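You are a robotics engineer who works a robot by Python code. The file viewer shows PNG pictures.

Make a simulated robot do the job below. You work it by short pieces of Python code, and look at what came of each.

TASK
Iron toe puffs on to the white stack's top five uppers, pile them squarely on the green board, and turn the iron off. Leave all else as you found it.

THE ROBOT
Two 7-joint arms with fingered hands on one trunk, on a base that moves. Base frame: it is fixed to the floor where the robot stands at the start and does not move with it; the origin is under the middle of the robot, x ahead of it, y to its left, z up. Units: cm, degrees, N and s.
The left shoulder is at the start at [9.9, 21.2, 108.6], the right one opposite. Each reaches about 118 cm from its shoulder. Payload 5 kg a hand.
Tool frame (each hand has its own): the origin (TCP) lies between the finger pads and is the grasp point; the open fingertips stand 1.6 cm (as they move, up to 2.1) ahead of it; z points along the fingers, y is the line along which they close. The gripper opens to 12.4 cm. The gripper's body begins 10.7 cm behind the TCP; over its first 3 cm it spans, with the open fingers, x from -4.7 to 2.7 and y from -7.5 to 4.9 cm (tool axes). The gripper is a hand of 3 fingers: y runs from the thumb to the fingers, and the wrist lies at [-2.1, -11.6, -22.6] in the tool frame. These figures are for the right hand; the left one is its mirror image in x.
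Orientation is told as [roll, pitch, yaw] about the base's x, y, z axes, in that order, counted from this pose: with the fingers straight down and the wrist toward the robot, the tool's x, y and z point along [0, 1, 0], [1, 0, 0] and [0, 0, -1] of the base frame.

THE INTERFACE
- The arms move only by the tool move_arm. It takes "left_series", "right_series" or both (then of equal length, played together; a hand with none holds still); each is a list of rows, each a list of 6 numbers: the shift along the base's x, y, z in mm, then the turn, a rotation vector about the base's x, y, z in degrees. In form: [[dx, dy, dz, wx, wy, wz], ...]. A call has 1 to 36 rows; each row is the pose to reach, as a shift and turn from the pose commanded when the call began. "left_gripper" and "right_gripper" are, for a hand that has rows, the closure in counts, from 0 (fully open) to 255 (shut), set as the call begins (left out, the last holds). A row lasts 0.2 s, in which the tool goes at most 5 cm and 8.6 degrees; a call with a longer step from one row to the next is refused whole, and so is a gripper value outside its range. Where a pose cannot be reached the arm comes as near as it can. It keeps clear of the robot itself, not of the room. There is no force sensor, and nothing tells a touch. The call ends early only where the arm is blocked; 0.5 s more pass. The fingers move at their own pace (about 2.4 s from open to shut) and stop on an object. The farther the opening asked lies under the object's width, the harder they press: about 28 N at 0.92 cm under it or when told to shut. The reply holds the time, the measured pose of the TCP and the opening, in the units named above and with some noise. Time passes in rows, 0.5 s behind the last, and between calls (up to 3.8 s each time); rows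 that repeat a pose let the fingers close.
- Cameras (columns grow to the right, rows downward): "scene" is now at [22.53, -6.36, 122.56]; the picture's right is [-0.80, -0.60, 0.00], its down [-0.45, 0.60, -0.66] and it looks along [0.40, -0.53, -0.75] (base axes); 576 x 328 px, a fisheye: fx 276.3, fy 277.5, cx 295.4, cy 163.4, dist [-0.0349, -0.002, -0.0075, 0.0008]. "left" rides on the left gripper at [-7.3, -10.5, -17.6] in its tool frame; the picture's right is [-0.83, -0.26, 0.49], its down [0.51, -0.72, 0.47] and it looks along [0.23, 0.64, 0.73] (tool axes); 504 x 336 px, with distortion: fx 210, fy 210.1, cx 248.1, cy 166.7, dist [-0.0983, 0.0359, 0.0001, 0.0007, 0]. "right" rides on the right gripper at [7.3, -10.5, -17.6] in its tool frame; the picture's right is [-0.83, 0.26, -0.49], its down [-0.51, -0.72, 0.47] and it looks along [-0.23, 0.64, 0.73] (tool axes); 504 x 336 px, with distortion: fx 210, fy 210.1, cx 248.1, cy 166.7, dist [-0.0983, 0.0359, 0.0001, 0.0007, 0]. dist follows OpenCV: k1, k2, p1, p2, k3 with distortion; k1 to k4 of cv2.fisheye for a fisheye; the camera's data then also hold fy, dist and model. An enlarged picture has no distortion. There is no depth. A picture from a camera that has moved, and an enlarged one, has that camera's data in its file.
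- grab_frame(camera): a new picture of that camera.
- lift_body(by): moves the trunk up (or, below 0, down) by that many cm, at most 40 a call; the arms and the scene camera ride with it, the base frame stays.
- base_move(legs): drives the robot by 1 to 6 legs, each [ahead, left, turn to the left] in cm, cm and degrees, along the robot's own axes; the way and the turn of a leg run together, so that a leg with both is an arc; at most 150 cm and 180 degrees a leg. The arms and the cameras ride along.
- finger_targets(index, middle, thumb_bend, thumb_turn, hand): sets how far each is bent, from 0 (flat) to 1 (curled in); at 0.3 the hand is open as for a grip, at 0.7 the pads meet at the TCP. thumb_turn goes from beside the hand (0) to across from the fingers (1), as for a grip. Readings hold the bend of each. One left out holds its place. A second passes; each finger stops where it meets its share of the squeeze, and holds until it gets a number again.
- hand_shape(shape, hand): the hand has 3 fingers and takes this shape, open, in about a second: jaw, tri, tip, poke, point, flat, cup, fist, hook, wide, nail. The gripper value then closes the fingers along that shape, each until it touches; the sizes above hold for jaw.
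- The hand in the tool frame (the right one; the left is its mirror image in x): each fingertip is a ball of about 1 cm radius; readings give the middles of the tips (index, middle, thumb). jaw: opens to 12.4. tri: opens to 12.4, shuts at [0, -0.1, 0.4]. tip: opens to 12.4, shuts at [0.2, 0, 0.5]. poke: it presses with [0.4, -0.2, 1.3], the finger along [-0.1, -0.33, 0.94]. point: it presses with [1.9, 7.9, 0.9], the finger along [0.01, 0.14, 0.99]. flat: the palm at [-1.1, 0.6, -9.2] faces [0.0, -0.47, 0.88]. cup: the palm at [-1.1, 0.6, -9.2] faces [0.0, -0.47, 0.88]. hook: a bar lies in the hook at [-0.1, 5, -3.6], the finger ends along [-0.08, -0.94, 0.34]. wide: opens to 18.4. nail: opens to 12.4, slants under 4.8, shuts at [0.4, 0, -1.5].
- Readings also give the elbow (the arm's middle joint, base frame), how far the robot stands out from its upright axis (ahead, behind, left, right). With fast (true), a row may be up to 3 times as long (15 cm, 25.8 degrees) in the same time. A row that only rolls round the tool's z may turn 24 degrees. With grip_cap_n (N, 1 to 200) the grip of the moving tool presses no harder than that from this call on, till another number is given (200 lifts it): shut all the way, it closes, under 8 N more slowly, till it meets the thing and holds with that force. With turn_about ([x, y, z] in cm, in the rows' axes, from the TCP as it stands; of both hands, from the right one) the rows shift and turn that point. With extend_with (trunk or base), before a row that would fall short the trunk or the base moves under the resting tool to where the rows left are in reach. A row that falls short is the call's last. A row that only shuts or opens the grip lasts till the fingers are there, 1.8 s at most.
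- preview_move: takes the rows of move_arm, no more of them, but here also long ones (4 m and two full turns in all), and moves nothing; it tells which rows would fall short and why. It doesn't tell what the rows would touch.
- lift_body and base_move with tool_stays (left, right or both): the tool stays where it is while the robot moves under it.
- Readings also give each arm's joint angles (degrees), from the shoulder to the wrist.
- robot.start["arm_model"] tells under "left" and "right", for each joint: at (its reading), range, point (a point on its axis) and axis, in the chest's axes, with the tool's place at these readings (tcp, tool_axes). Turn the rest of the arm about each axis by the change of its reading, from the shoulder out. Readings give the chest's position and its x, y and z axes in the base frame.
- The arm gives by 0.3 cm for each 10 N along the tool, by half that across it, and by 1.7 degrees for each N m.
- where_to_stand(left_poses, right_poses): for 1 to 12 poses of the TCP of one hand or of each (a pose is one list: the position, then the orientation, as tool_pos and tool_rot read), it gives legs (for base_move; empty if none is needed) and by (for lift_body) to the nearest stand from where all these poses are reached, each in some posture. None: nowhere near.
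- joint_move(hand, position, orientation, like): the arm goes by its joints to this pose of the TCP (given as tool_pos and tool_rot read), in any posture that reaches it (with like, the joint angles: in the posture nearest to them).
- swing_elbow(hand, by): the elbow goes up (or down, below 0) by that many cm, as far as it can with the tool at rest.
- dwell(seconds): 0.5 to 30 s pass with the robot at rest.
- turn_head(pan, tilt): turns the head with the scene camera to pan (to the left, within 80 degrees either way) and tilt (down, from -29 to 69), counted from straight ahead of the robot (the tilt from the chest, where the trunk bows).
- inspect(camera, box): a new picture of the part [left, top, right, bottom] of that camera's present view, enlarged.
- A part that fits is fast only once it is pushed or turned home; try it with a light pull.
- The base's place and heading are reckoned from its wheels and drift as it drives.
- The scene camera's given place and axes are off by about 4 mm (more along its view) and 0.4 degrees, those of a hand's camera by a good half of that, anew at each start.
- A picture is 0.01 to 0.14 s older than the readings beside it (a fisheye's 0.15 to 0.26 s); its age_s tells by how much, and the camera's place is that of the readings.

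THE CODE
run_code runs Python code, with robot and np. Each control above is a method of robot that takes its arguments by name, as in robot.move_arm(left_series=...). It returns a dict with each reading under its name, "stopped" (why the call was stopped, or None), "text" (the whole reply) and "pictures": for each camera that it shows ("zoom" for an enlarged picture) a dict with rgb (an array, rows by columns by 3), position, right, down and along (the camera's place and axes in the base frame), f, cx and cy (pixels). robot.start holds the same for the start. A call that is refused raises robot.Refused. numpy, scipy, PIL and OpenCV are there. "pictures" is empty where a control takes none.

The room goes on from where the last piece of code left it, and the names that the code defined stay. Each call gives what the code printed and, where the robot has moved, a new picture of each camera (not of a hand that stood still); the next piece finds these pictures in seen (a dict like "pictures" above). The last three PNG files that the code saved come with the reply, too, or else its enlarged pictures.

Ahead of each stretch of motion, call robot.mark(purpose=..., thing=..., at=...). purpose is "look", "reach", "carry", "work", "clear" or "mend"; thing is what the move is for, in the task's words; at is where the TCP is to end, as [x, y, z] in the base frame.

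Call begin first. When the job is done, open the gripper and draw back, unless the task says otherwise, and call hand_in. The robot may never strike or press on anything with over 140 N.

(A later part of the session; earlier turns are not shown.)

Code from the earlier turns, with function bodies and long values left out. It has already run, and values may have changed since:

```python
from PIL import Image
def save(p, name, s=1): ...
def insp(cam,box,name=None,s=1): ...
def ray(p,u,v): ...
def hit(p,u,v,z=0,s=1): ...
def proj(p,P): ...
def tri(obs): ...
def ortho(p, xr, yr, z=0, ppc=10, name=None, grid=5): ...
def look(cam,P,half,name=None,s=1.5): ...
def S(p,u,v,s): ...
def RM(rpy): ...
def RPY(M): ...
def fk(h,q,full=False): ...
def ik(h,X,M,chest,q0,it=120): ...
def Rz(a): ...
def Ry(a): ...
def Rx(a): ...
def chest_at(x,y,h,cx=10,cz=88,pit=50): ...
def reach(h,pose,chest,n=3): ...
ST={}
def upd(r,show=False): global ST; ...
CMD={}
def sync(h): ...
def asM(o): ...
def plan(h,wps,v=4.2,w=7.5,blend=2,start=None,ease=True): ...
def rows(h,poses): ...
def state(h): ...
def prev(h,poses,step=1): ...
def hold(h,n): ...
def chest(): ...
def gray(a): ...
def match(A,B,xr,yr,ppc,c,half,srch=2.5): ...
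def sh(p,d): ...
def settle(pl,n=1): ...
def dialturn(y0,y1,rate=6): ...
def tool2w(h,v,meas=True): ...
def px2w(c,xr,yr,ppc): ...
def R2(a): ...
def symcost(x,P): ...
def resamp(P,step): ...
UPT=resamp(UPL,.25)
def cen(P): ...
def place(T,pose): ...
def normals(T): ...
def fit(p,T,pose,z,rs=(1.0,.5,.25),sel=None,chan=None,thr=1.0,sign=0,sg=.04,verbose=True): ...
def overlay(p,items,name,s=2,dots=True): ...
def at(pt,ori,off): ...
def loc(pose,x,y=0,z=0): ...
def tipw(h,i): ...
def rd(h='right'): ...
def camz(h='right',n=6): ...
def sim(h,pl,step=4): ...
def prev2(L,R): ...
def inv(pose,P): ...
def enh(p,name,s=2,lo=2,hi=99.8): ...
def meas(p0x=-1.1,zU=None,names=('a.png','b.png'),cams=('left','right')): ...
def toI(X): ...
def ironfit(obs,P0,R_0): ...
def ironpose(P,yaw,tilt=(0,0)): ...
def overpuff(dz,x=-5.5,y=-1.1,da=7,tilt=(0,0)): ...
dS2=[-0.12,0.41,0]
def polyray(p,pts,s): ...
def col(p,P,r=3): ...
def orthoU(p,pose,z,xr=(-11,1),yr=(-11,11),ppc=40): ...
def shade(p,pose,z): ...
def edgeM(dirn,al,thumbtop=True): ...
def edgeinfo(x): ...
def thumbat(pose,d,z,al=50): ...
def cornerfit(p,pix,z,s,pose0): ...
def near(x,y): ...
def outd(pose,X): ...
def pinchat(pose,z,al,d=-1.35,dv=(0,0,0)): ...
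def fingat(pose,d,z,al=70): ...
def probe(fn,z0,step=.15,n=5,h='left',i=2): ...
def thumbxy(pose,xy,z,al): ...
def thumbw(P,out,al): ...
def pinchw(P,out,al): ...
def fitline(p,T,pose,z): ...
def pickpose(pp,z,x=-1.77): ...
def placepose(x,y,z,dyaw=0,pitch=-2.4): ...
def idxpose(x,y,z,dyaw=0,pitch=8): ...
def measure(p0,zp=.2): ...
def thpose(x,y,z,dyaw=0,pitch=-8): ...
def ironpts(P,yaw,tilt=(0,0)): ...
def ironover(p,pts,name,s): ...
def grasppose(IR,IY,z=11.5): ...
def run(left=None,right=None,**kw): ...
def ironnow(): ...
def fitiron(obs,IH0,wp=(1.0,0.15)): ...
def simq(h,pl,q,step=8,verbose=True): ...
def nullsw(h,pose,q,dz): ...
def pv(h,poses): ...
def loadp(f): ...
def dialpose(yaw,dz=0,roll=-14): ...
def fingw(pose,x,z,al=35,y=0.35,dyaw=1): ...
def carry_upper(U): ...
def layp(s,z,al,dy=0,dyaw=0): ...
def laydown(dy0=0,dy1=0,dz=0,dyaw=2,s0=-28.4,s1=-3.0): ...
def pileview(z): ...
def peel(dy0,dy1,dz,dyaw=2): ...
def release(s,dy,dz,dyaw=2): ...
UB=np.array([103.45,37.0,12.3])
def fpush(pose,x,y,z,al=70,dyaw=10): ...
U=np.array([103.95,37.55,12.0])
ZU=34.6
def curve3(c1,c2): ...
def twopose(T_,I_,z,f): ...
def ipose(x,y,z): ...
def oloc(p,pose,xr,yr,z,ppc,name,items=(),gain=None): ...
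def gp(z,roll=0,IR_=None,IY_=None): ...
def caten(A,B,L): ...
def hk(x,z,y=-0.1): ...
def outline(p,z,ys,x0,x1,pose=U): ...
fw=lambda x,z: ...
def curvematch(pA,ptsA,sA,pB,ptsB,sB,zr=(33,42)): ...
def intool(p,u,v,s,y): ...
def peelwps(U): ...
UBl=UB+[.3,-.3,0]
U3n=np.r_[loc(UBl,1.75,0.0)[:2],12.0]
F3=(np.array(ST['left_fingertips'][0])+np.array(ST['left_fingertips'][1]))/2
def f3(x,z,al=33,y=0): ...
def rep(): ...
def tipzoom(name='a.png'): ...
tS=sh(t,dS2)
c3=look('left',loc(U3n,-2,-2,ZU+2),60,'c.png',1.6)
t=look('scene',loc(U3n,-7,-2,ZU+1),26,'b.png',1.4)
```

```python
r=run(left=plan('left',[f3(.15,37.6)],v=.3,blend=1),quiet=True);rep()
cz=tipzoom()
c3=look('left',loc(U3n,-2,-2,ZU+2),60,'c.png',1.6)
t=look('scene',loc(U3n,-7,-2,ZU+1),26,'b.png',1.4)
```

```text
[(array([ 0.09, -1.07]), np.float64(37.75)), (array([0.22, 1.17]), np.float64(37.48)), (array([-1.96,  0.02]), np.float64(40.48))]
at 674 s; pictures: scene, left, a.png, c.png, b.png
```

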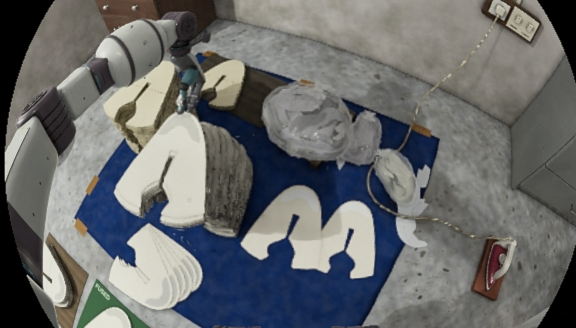

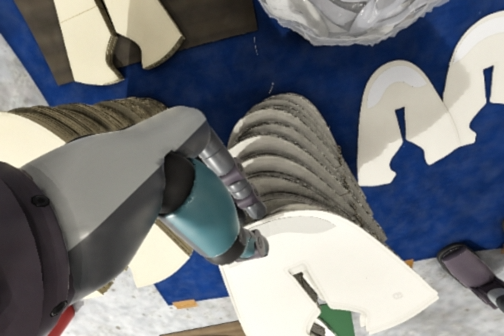

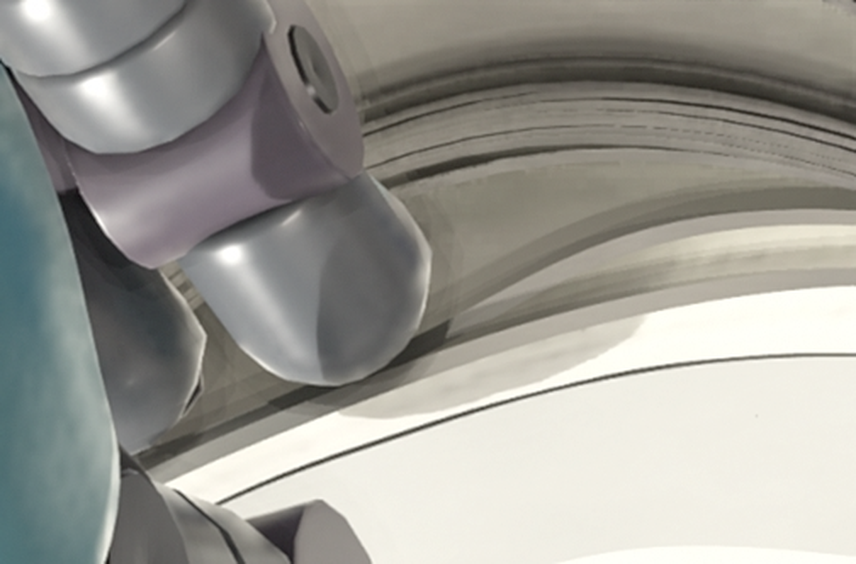

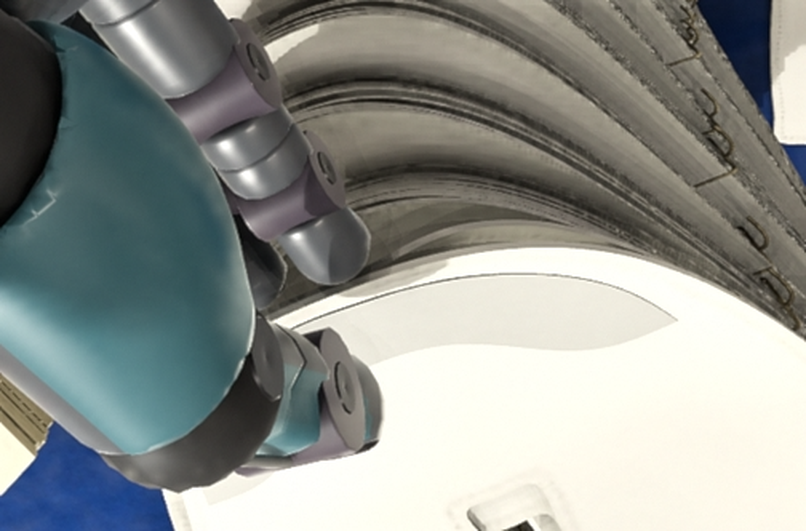

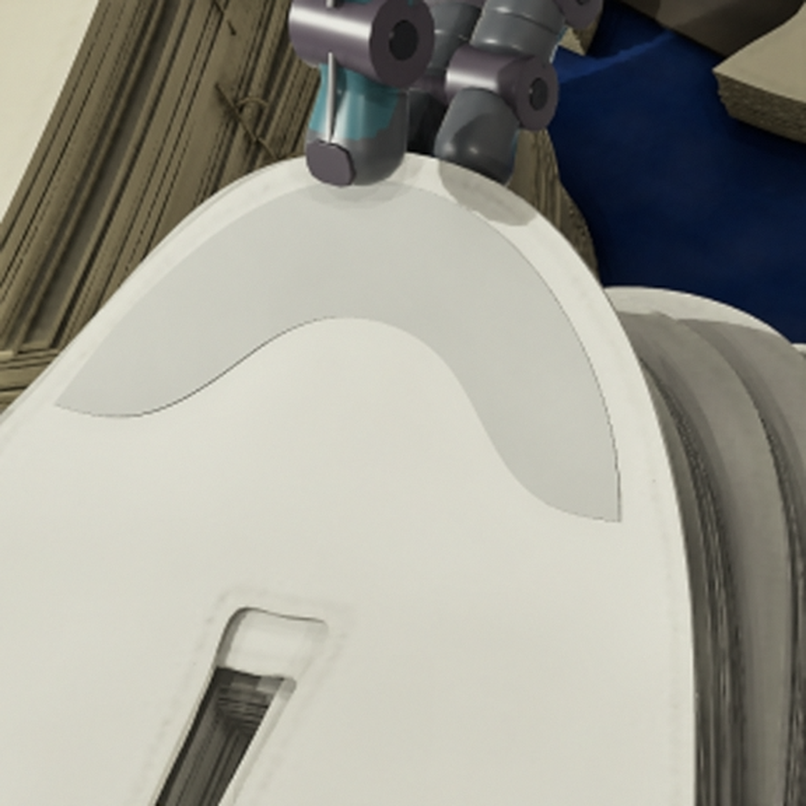

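```python
tS=sh(t,dS2)
def curvematch(pA,ptsA,sA,pB,ptsB,sB,zr=(33,42),pose=None):
    B=np.array(ptsB,float);tt=np.linspace(0,len(B)-1,400);Bi=np.stack([np.interp(tt,np.arange(len(B)),B[:,j]) for j in (0,1)],-1)
    for u,v in ptsA:
        best=None
        for z in np.arange(*zr,.05):
            X=hit(pA,u,v,z,sA);q=(proj(pB,X)[0]+.5)*sB-.5;d=np.linalg.norm(Bi-q,axis=1).min()
            if best is None or d<best[0]: best=(d,X)
        print((u,v),inv(pose,best[1][None])[0].round(2),best[1][2].round(2),round(best[0],1))
print('puff edge');curvematch(c3,[(300,326),(360,302),(420,285),(480,275),(540,275),(600,286)],1.6,tS,[(55,406),(130,305),(200,232),(280,192),(400,187),(460,208),(505,240),(555,303),(594,383),(614,462),(621,521)],1.4,pose=U3n)
print('upper edge');curvematch(c3,[(290,316),(350,289),(420,262),(480,249),(540,247),(600,252)],1.6,tS,[(100,305),(170,225),(240,178),(300,157),(405,155),(450,165),(500,188),(550,228),(600,288),(640,370)],1.4,pose=U3n)
for k,i in (('idx',0),('mid',1),('th',2)): print(k,(proj(tS,tipw('left',i))[0]+.5)*1.4,(proj(c3,tipw('left',i))[0]+.5)*1.6)
t3=look('scene',tipw('left',0)+[-1,0,0],8,'a.png',1.4)
t4=look('scene',loc(U3n,-8,-7,ZU),14,'b.png',1.4)
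```

```text
puff edge
(300, 326) [-1.77  0.75] 37.65 0.9
(360, 302) [-1.96 -0.86] 37.6 0.6
(420, 285) [-2.47 -2.27] 37.3 0.5
(480, 275) [-3.39 -3.51] 36.65 0.1
(540, 275) [-4.67 -4.68] 35.9 0.4
(600, 286) [-6.43 -5.77] 35.0 0.7
upper edge
(290, 316) [-1.11  0.58] 38.15 1.1
(350, 289) [-1.22 -1.03] 38.1 0.6
(420, 262) [-1.72 -2.67] 37.6 1.0
(480, 249) [-2.45 -3.96] 37.1 0.9
(540, 247) [-3.43 -5.16] 36.65 0.5
(600, 252) [-4.8 -6.3] 35.95 0.6
idx [488.04 138.33] [322.5  238.98]
mid [409.33 128.15] [241.61 270.51]
th [371.81 123.62] [327.98 400.71]
at 674 s; pictures: a.png, b.png
```

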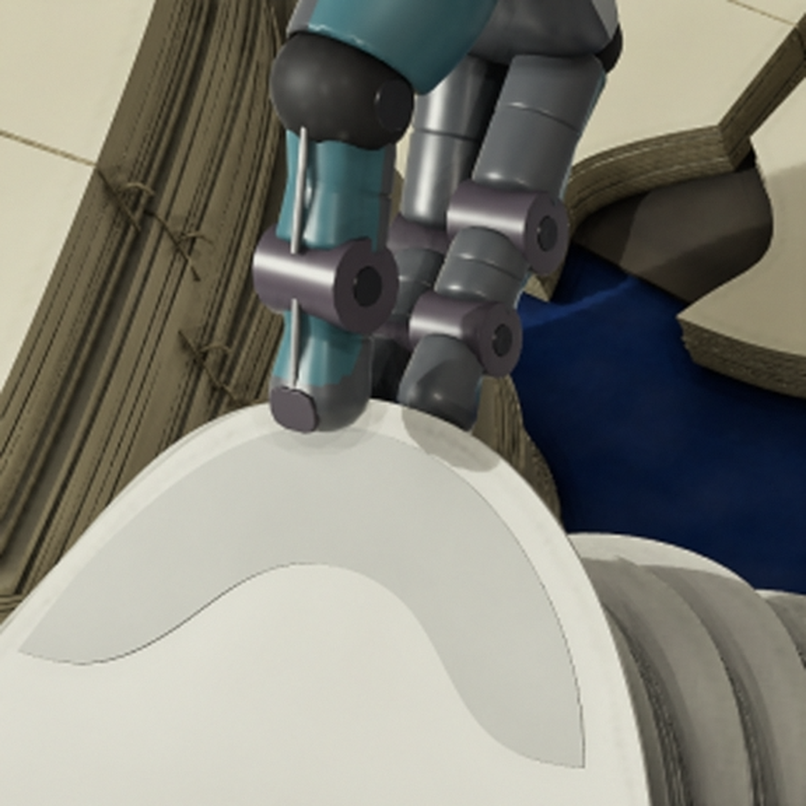

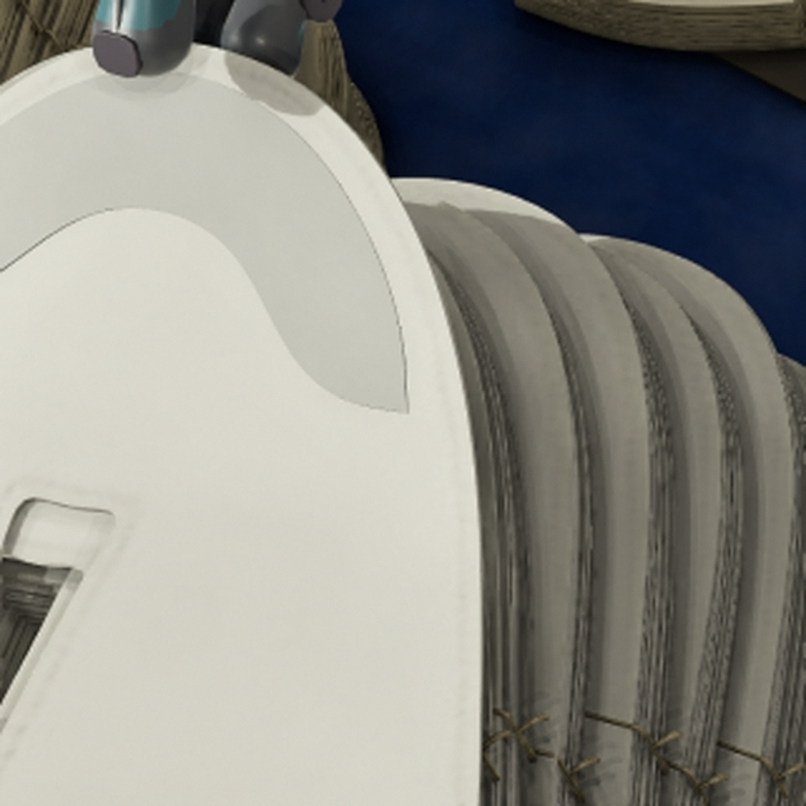

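```python
U5=np.r_[loc(UBl,0.9,0.0)[:2],12.0]
c3=look('left',loc(U3n,-2,-2,ZU+1),45)
overlay(c3,[(UPT,UBl,34.0),(UPT,U5,34.2)],'a.png',1.8)
print(c3['position'],inv(U3n,np.array(c3['position'])[None]))
for z in (34.2,35.5,36.5,37.3): print(z,[inv(U3n,hit(cz,u,v,z,1.7)[None])[0].round(2) for u,v in ((450,312),(560,258),(700,220),(850,212))])
```

```text
[116.19  31.79  56.05] [[ 9.4 -7.4]]
34.2 [array([-3.05, -0.85]), array([-3.07, -2.15]), array([-3.42, -3.59]), array([-4.12, -4.93])]
35.5 [array([-2.31, -1.24]), array([-2.33, -2.46]), array([-2.66, -3.82]), array([-3.31, -5.08])]
36.5 [array([-1.74, -1.54]), array([-1.76, -2.7 ]), array([-2.07, -3.99]), array([-2.7 , -5.19])]
37.3 [array([-1.28, -1.78]), array([-1.3, -2.9]), array([-1.6 , -4.13]), array([-2.2 , -5.28])]
at 674 s; pictures: a.png
```

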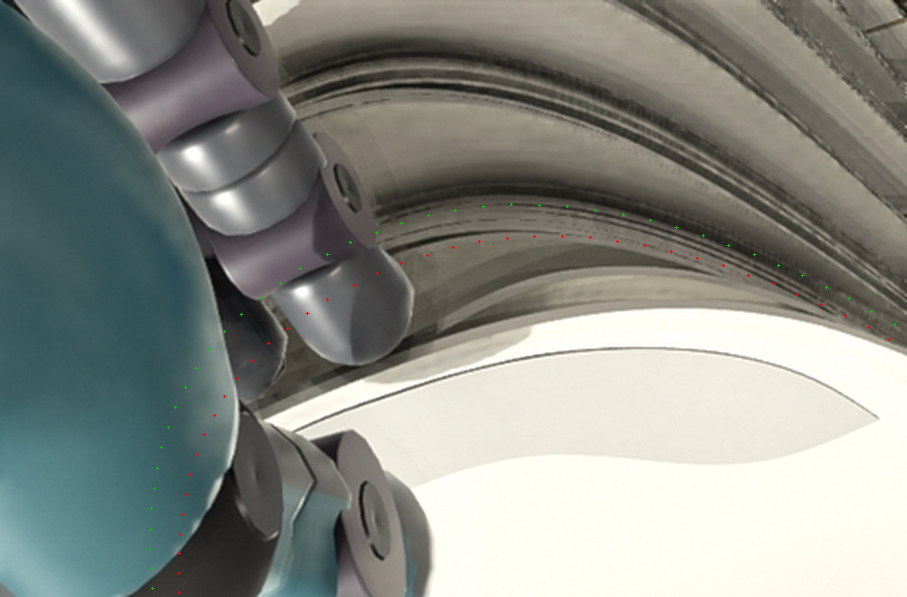

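```python
r=run(left=plan('left',[f3(.55,37.35)],v=.25,blend=1),quiet=True);rep()
cz=tipzoom('c.png')
c3=look('left',loc(U3n,-2,-2,ZU+1),45);overlay(c3,[(UPT,UBl,34.0),(UPT,U5,34.2)],'a.png',1.8)
t=look('scene',loc(U3n,-7,-2,ZU+1),26,'b.png',1.4)
```

```text
[(array([ 0.26, -1.11]), np.float64(37.51)), (array([0.39, 1.14]), np.float64(37.24)), (array([-1.8 , -0.02]), np.float64(40.24))]
at 674 s; pictures: scene, left, c.png, a.png, b.png
```

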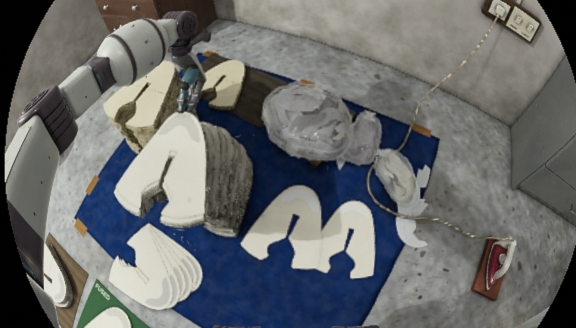

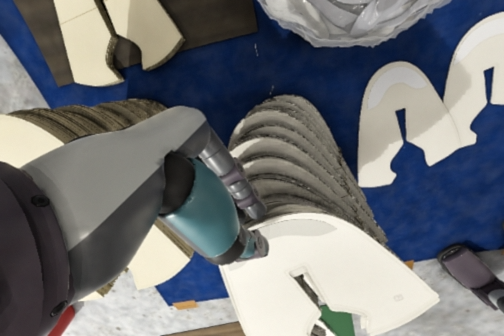

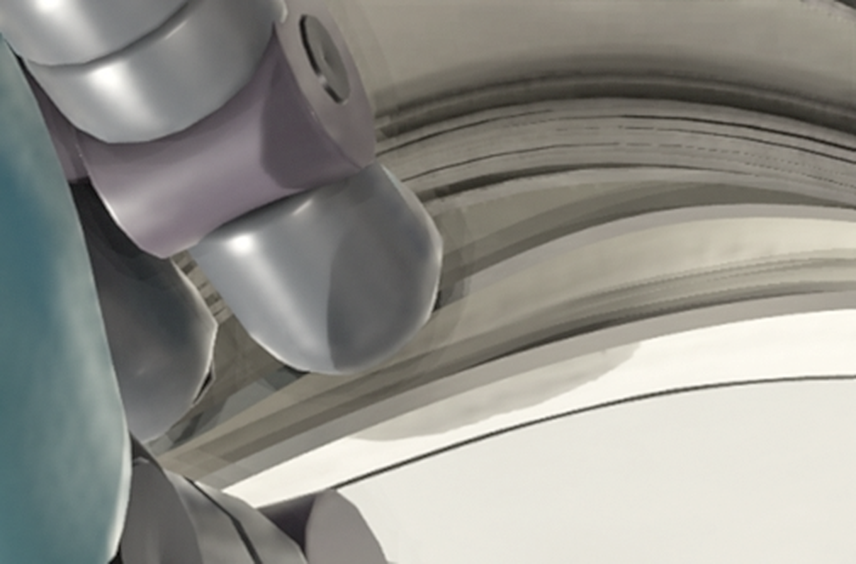

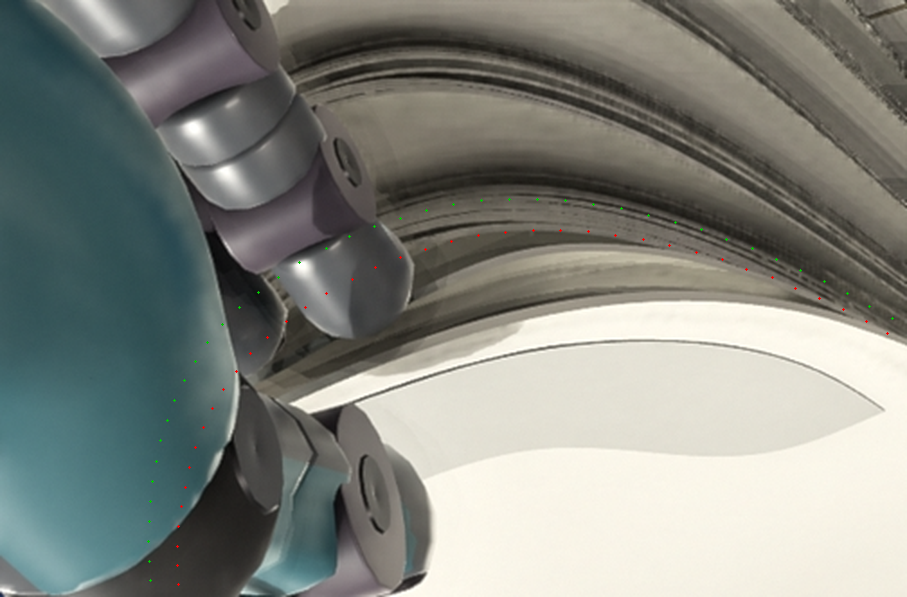

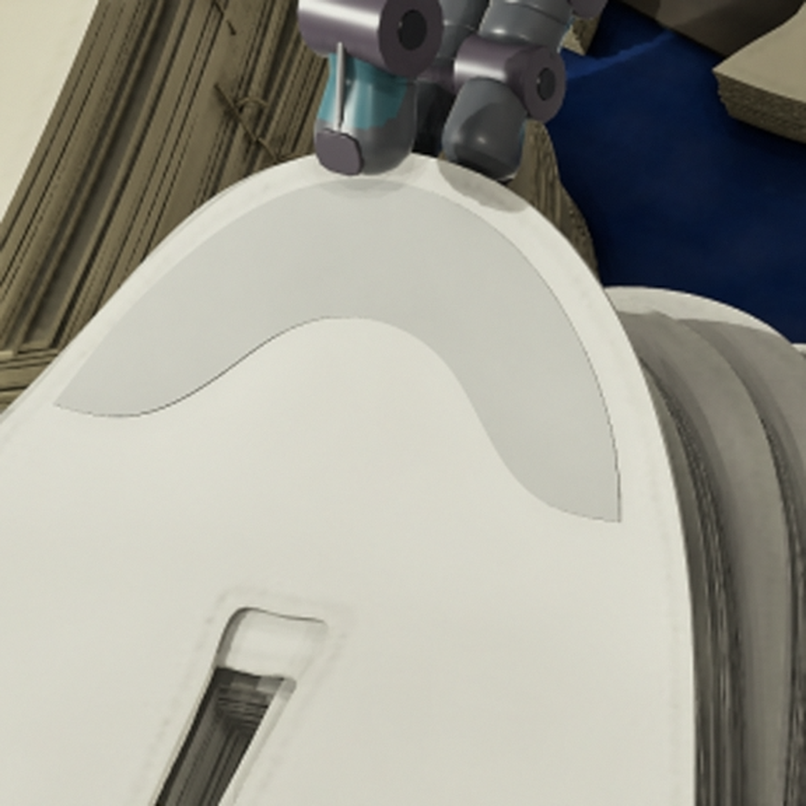

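```python
for nm,px in (('u5',((450,280),(560,235),(700,208))),('u4?',((450,345),(560,305),(700,272))),('u3',((450,372),(560,338),(700,308)))):
    for z in (35,35.6,36.2,36.8,37.4,38.0): print(nm,z,[inv(U3n,hit(cz,u,v,z,1.7)[None])[0].round(2) for u,v in px])
im=np.clip((cz['rgb'].astype(float)-70)*255/140,0,255).astype(np.uint8);Image.fromarray(im).resize((int(im.shape[1]*2.2),int(im.shape[0]*2.2)),Image.LANCZOS).save('a.png')
c4=look('left',loc(U3n,-2.2,-3.5,37),14);im=np.clip((c4['rgb'].astype(float)-70)*255/160,0,255).astype(np.uint8);Image.fromarray(im).resize((int(im.shape[1]*1.7),int(im.shape[0]*1.7)),Image.LANCZOS).save('b.png')
```

```text
u5 35 [array([-1.97, -1.36]), array([-2.09, -2.55]), array([-2.53, -3.87])]
u5 35.6 [array([-1.64, -1.54]), array([-1.75, -2.7 ]), array([-2.18, -3.97])]
u5 36.2 [array([-1.31, -1.72]), array([-1.42, -2.84]), array([-1.83, -4.08])]
u5 36.8 [array([-0.97, -1.9 ]), array([-1.08, -2.98]), array([-1.48, -4.19])]
u5 37.4 [array([-0.64, -2.08]), array([-0.74, -3.13]), array([-1.13, -4.29])]
u5 38.0 [array([-0.31, -2.26]), array([-0.41, -3.27]), array([-0.78, -4.4 ])]
u4? 35 [array([-2.62, -0.97]), array([-2.78, -2.15]), array([-3.16, -3.52])]
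u4? 35.6 [array([-2.27, -1.16]), array([-2.42, -2.31]), array([-2.79, -3.63])]
u4? 36.2 [array([-1.91, -1.35]), array([-2.07, -2.46]), array([-2.42, -3.75])]
u4? 36.8 [array([-1.56, -1.54]), array([-1.71, -2.62]), array([-2.06, -3.87])]
u4? 37.4 [array([-1.21, -1.73]), array([-1.36, -2.77]), array([-1.69, -3.98])]
u4? 38.0 [array([-0.86, -1.92]), array([-1.  , -2.93]), array([-1.32, -4.1 ])]
u3 35 [array([-2.89, -0.81]), array([-3.11, -1.96]), array([-3.52, -3.32])]
u3 35.6 [array([-2.53, -1.  ]), array([-2.74, -2.12]), array([-3.14, -3.44])]
u3 36.2 [array([-2.17, -1.2 ]), array([-2.38, -2.28]), array([-2.76, -3.56])]
u3 36.8 [array([-1.81, -1.39]), array([-2.01, -2.44]), array([-2.39, -3.68])]
u3 37.4 [array([-1.45, -1.59]), array([-1.65, -2.6 ]), array([-2.01, -3.8 ])]
u3 38.0 [array([-1.09, -1.78]), array([-1.28, -2.76]), array([-1.63, -3.93])]
at 674 s; pictures: a.png, b.png
```

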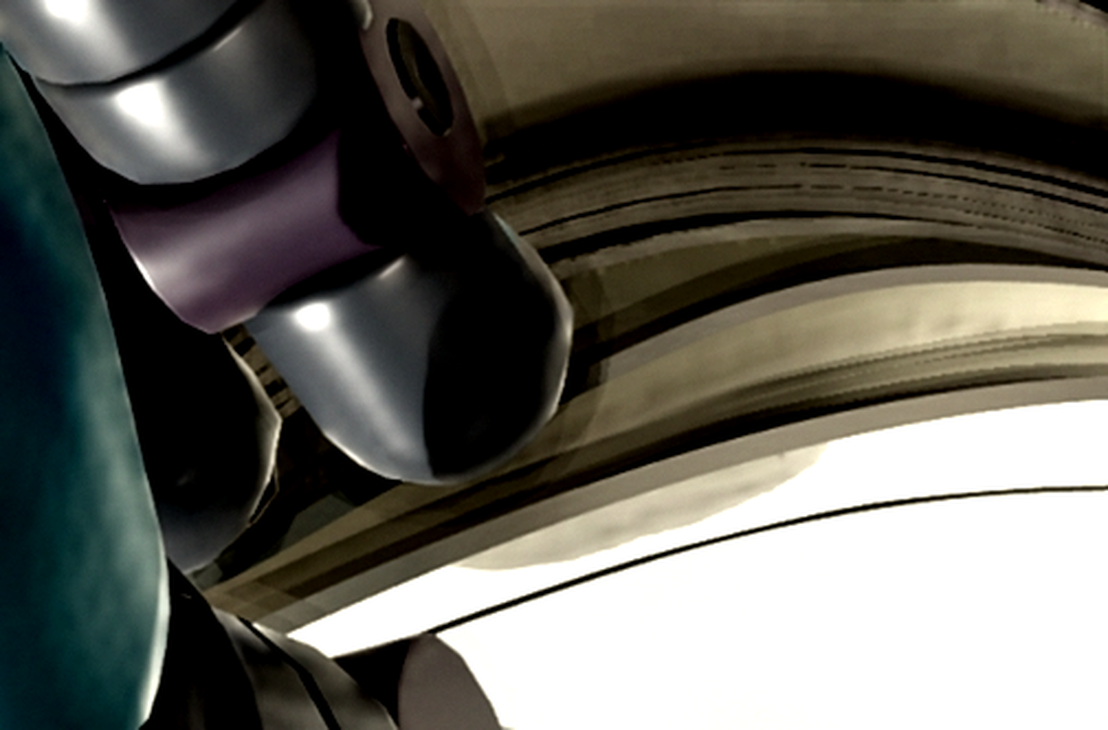

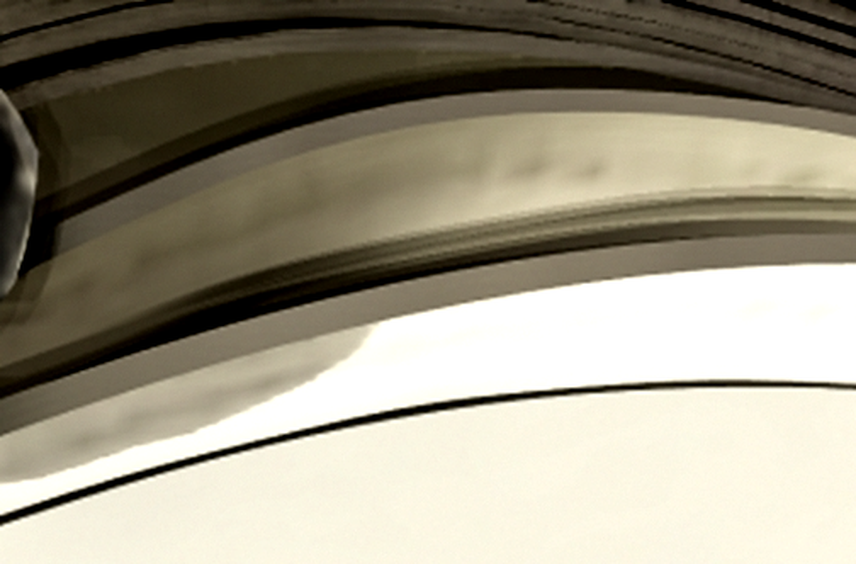

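```python
robot.mark(purpose="reach",thing="third upper",at=list(map(float,f3(-1.55,37.2)[0])))
r=run(left=plan('left',[f3(-.5,37.35),f3(-1.55,37.1)],v=.35,blend=1),quiet=True);rep()
cz=tipzoom('c.png')
c3=look('left',loc(U3n,-2,-2,ZU+1),45);overlay(c3,[(UPT,UBl,34.0),(UPT,U5,34.2)],'a.png',1.8)
t=look('scene',loc(U3n,-7,-2,ZU+1),26,'b.png',1.4)
```

```text
[(array([-1.59, -1.09]), np.float64(37.32)), (array([-1.46,  1.15]), np.float64(37.05)), (array([-3.64, -0.  ]), np.float64(40.05))]
at 676 s; pictures: scene, left, c.png, a.png, b.png
```

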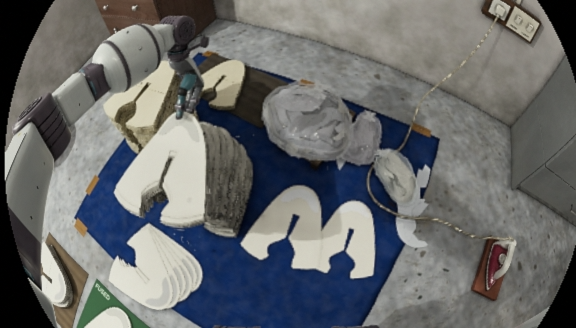

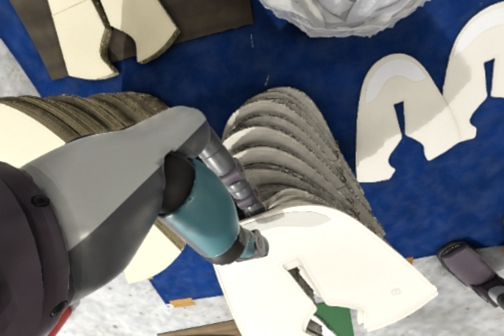

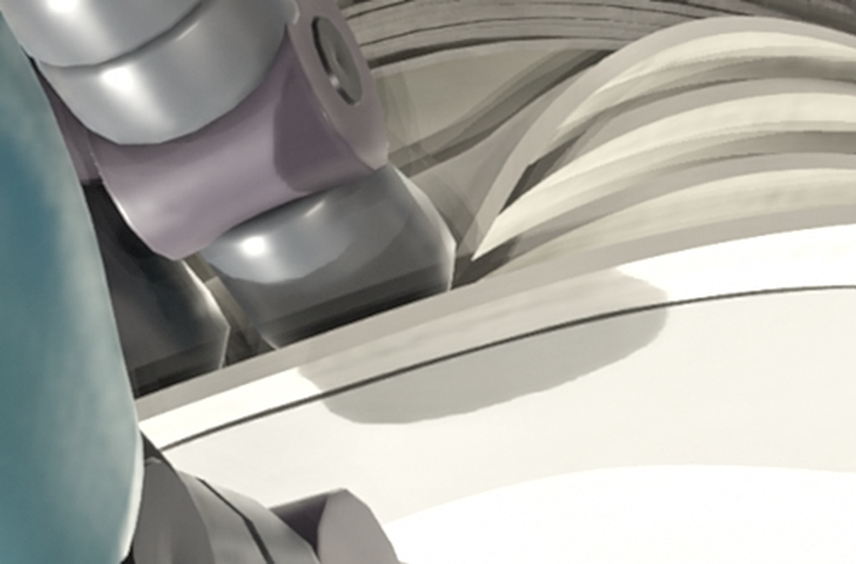

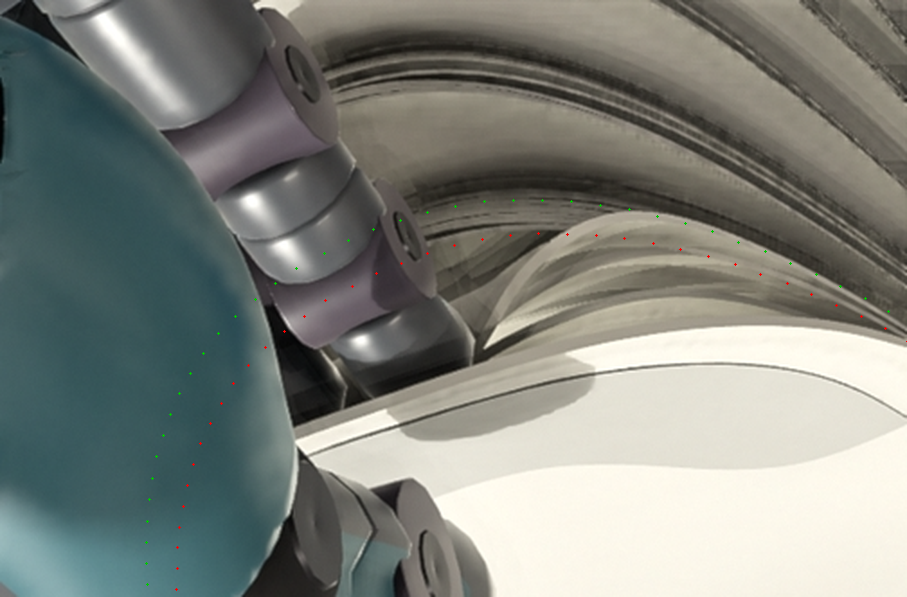

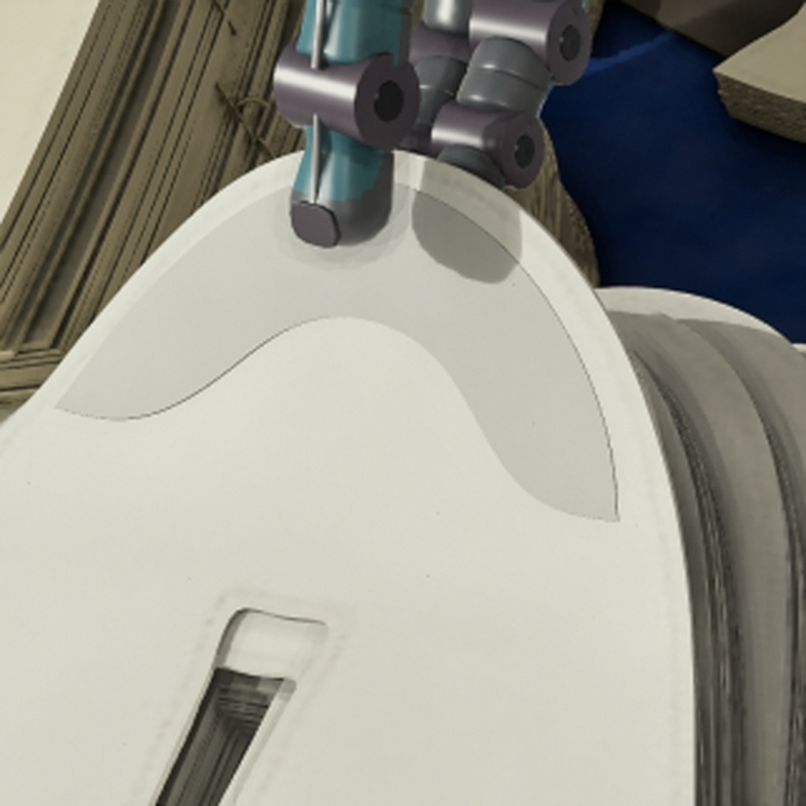

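```python
c4=look('left',loc(U3n,-2.0,-3.5,37),20);im=np.clip((c4['rgb'].astype(float)-50)*255/190,0,255).astype(np.uint8);Image.fromarray(im).resize((int(im.shape[1]*2),int(im.shape[0]*2)),Image.LANCZOS).save('a.png')
t=look('scene',loc(UB,-26,14,ZU),10,'b.png',1.3)
t=look('scene',loc(UB,-27,-8,ZU),20,'c.png',1.4)
```

```text
at 676 s; pictures: a.png, b.png, c.png
```

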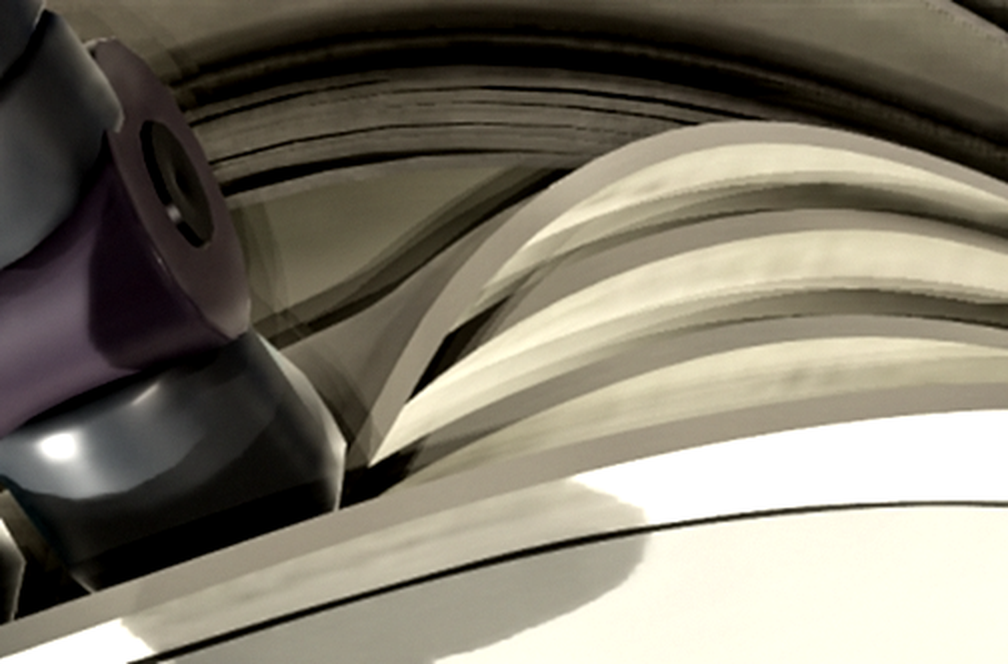

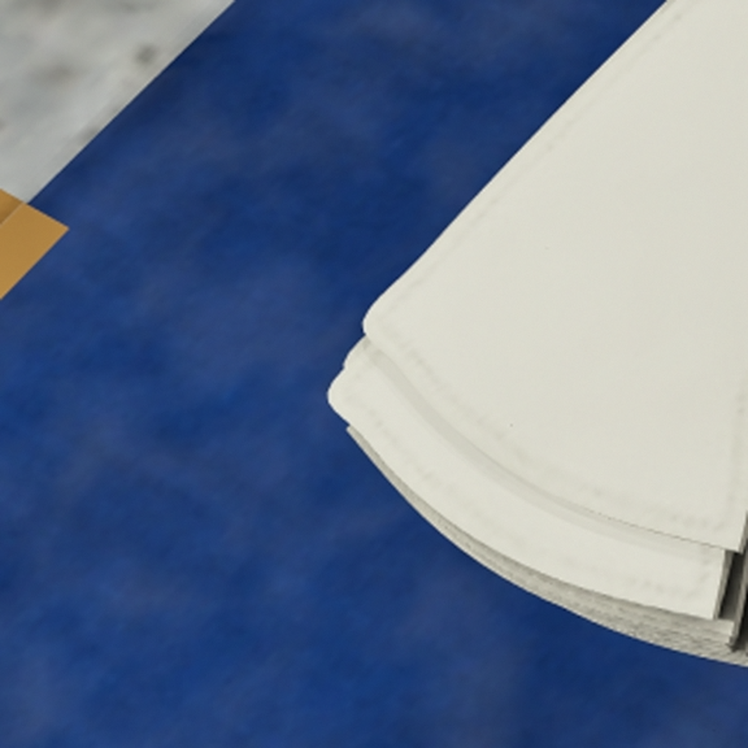

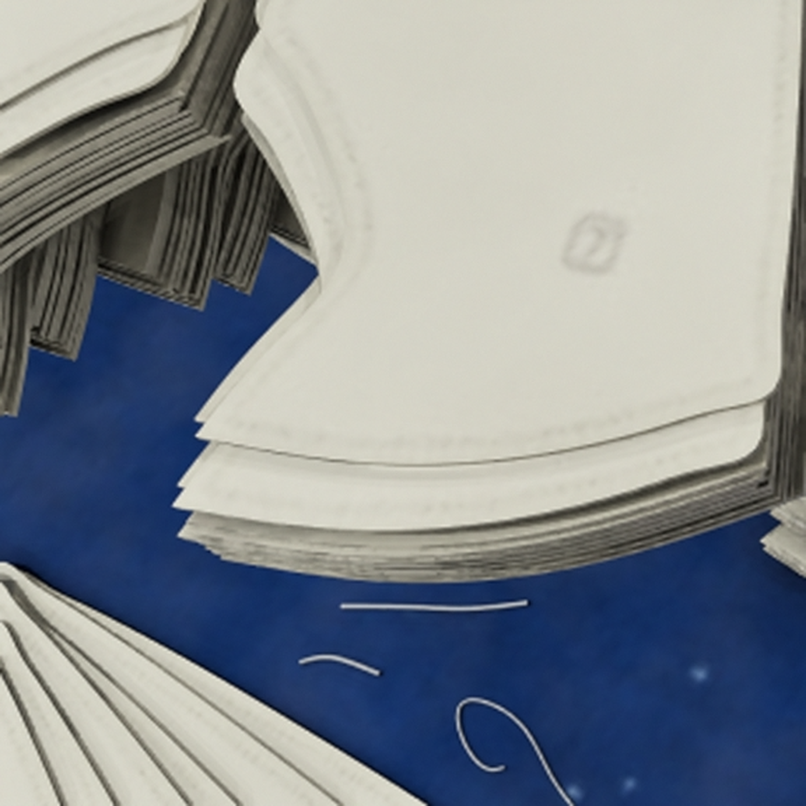

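```python
r=run(left=plan('left',[f3(-1.5,37.7)],v=.3,blend=1),quiet=True)
r=run(left=[CMD['left']],lg=255,quiet=True);rep();print(ST['left_fingertips'],ST['left_gripper_width'])
c3=look('left',loc(U3n,-2,-2,ZU+2),45,'b.png',1.8)
robot.mark(purpose="carry",thing="third upper",at=[31.1,45.2,3.7])
r=run(left=plan('left',[pinchw(loc(U3n,-3.8,0,43.0),13,38)],v=1.4,blend=1),quiet=True);rep()
c3=look('left',loc(U3n,-3,-2,ZU+3),70);overlay(c3,[(UPT,UBl,34.0)],'a.png',1.8)
t=look('scene',loc(U3n,-9,-2,ZU+2),30,'c.png',1.4)
```

```text
[(array([-1.49, -1.16]), np.float64(37.26)), (array([-1.55,  1.17]), np.float64(37.27)), (array([-2.53, -0.29]), np.float64(39.02))]
[[-0.88, 0.22, 0.48], [1.45, 0.21, 0.49], [0.01, -1.81, 0.37]] 0.0
[(array([-3.65, -0.69]), np.float64(42.73)), (array([-3.64,  1.69]), np.float64(43.0)), (array([-4.71,  0.05]), np.float64(44.32))]
at 680 s; pictures: scene, left, b.png, a.png, c.png
```

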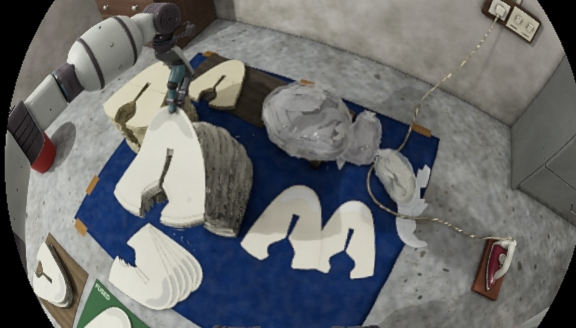

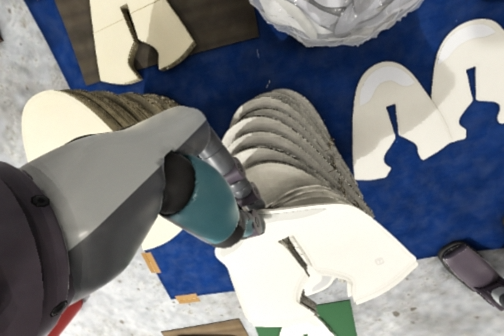

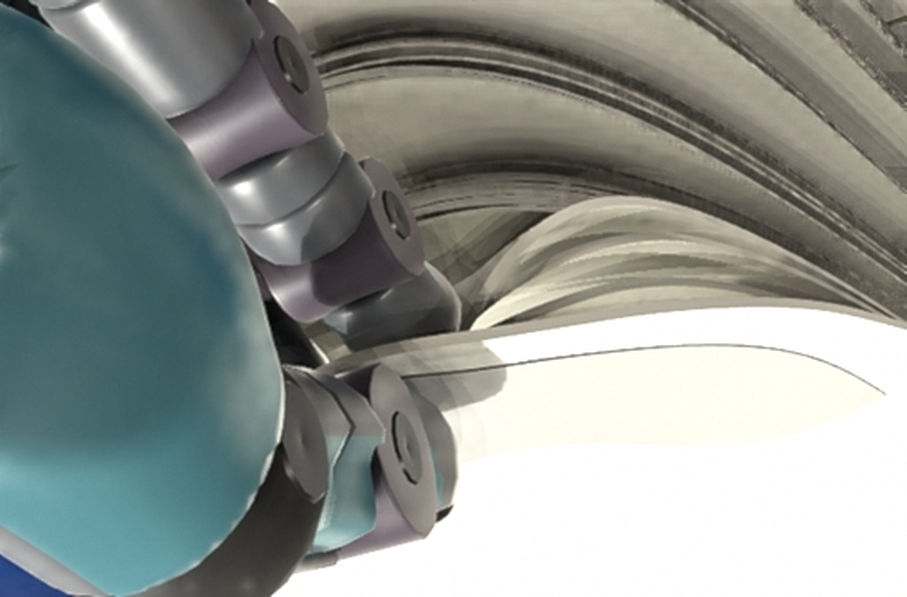

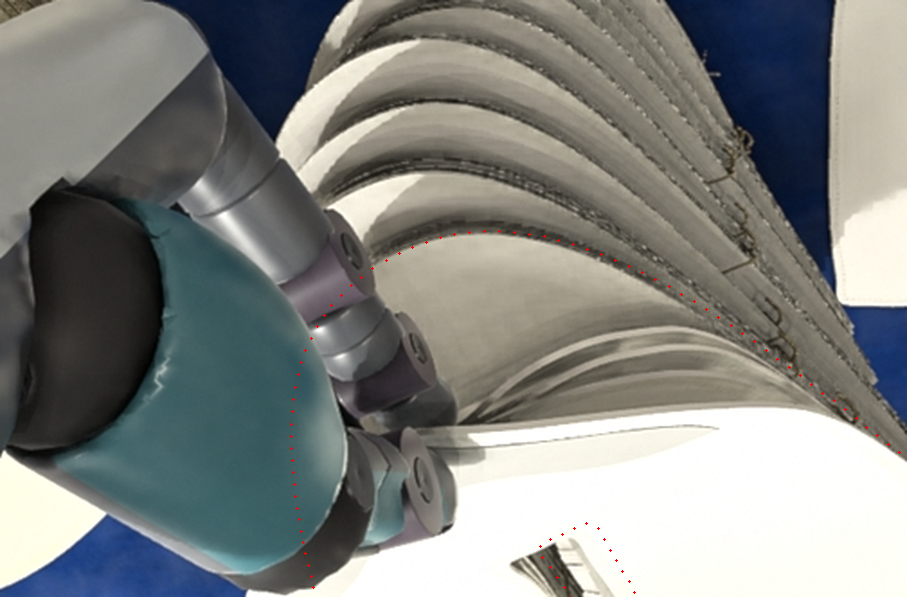

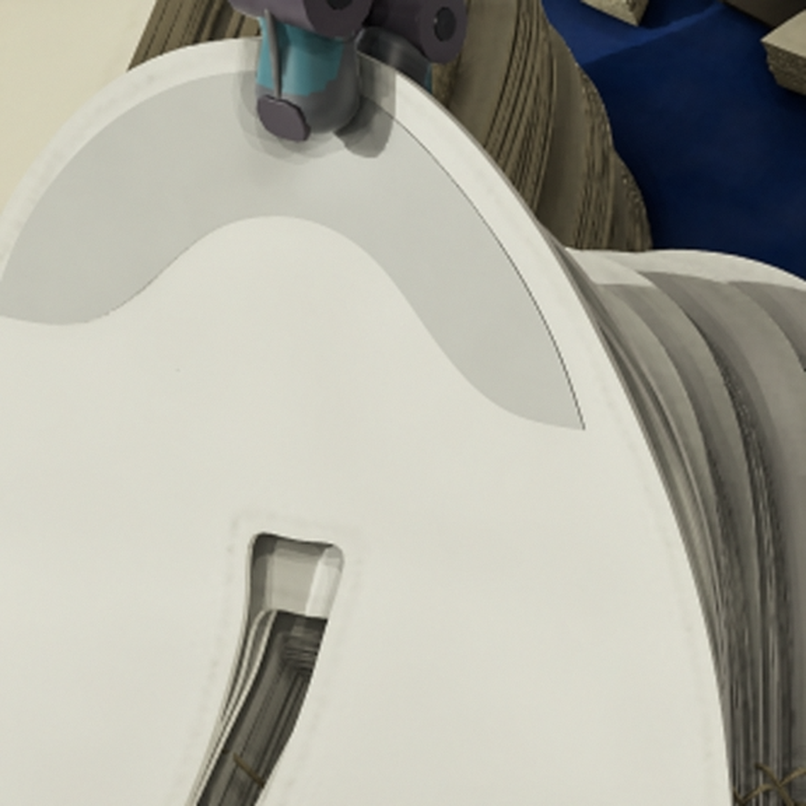

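```python
robot.mark(purpose="mend",thing="third upper",at=list(map(float,pinchw(loc(U3n,1.0,0,38.5),13,30)[0])))
r=run(left=plan('left',[pinchw(loc(U3n,-2.0,0,39.5),13,33),(*pinchw(loc(U3n,0.6,0,38.6),13,30),.7)],v=1.2,blend=1),quiet=True);rep()
c3=look('left',loc(U3n,-1,-2,ZU+2),60);overlay(c3,[(UPT,UBl,34.0)],'a.png',1.8)
ps=look('scene',loc(U,-11,0,ZU),62);p=sh(ps,dS2)
oloc(p,UB,(-33,8),(-18,18),ZU,23,'b.png',[(UPT,(255,0,0))],gain=(60,255))
t=look('scene',loc(UB,-27,-8,ZU),20,'c.png',1.4)
```

```text
[(array([ 0.76, -0.87]), np.float64(38.3)), (array([0.81, 1.51]), np.float64(38.55)), (array([-0.07, -0.12]), np.float64(40.01))]
at 682 s; pictures: scene, left, a.png, b.png, c.png
```

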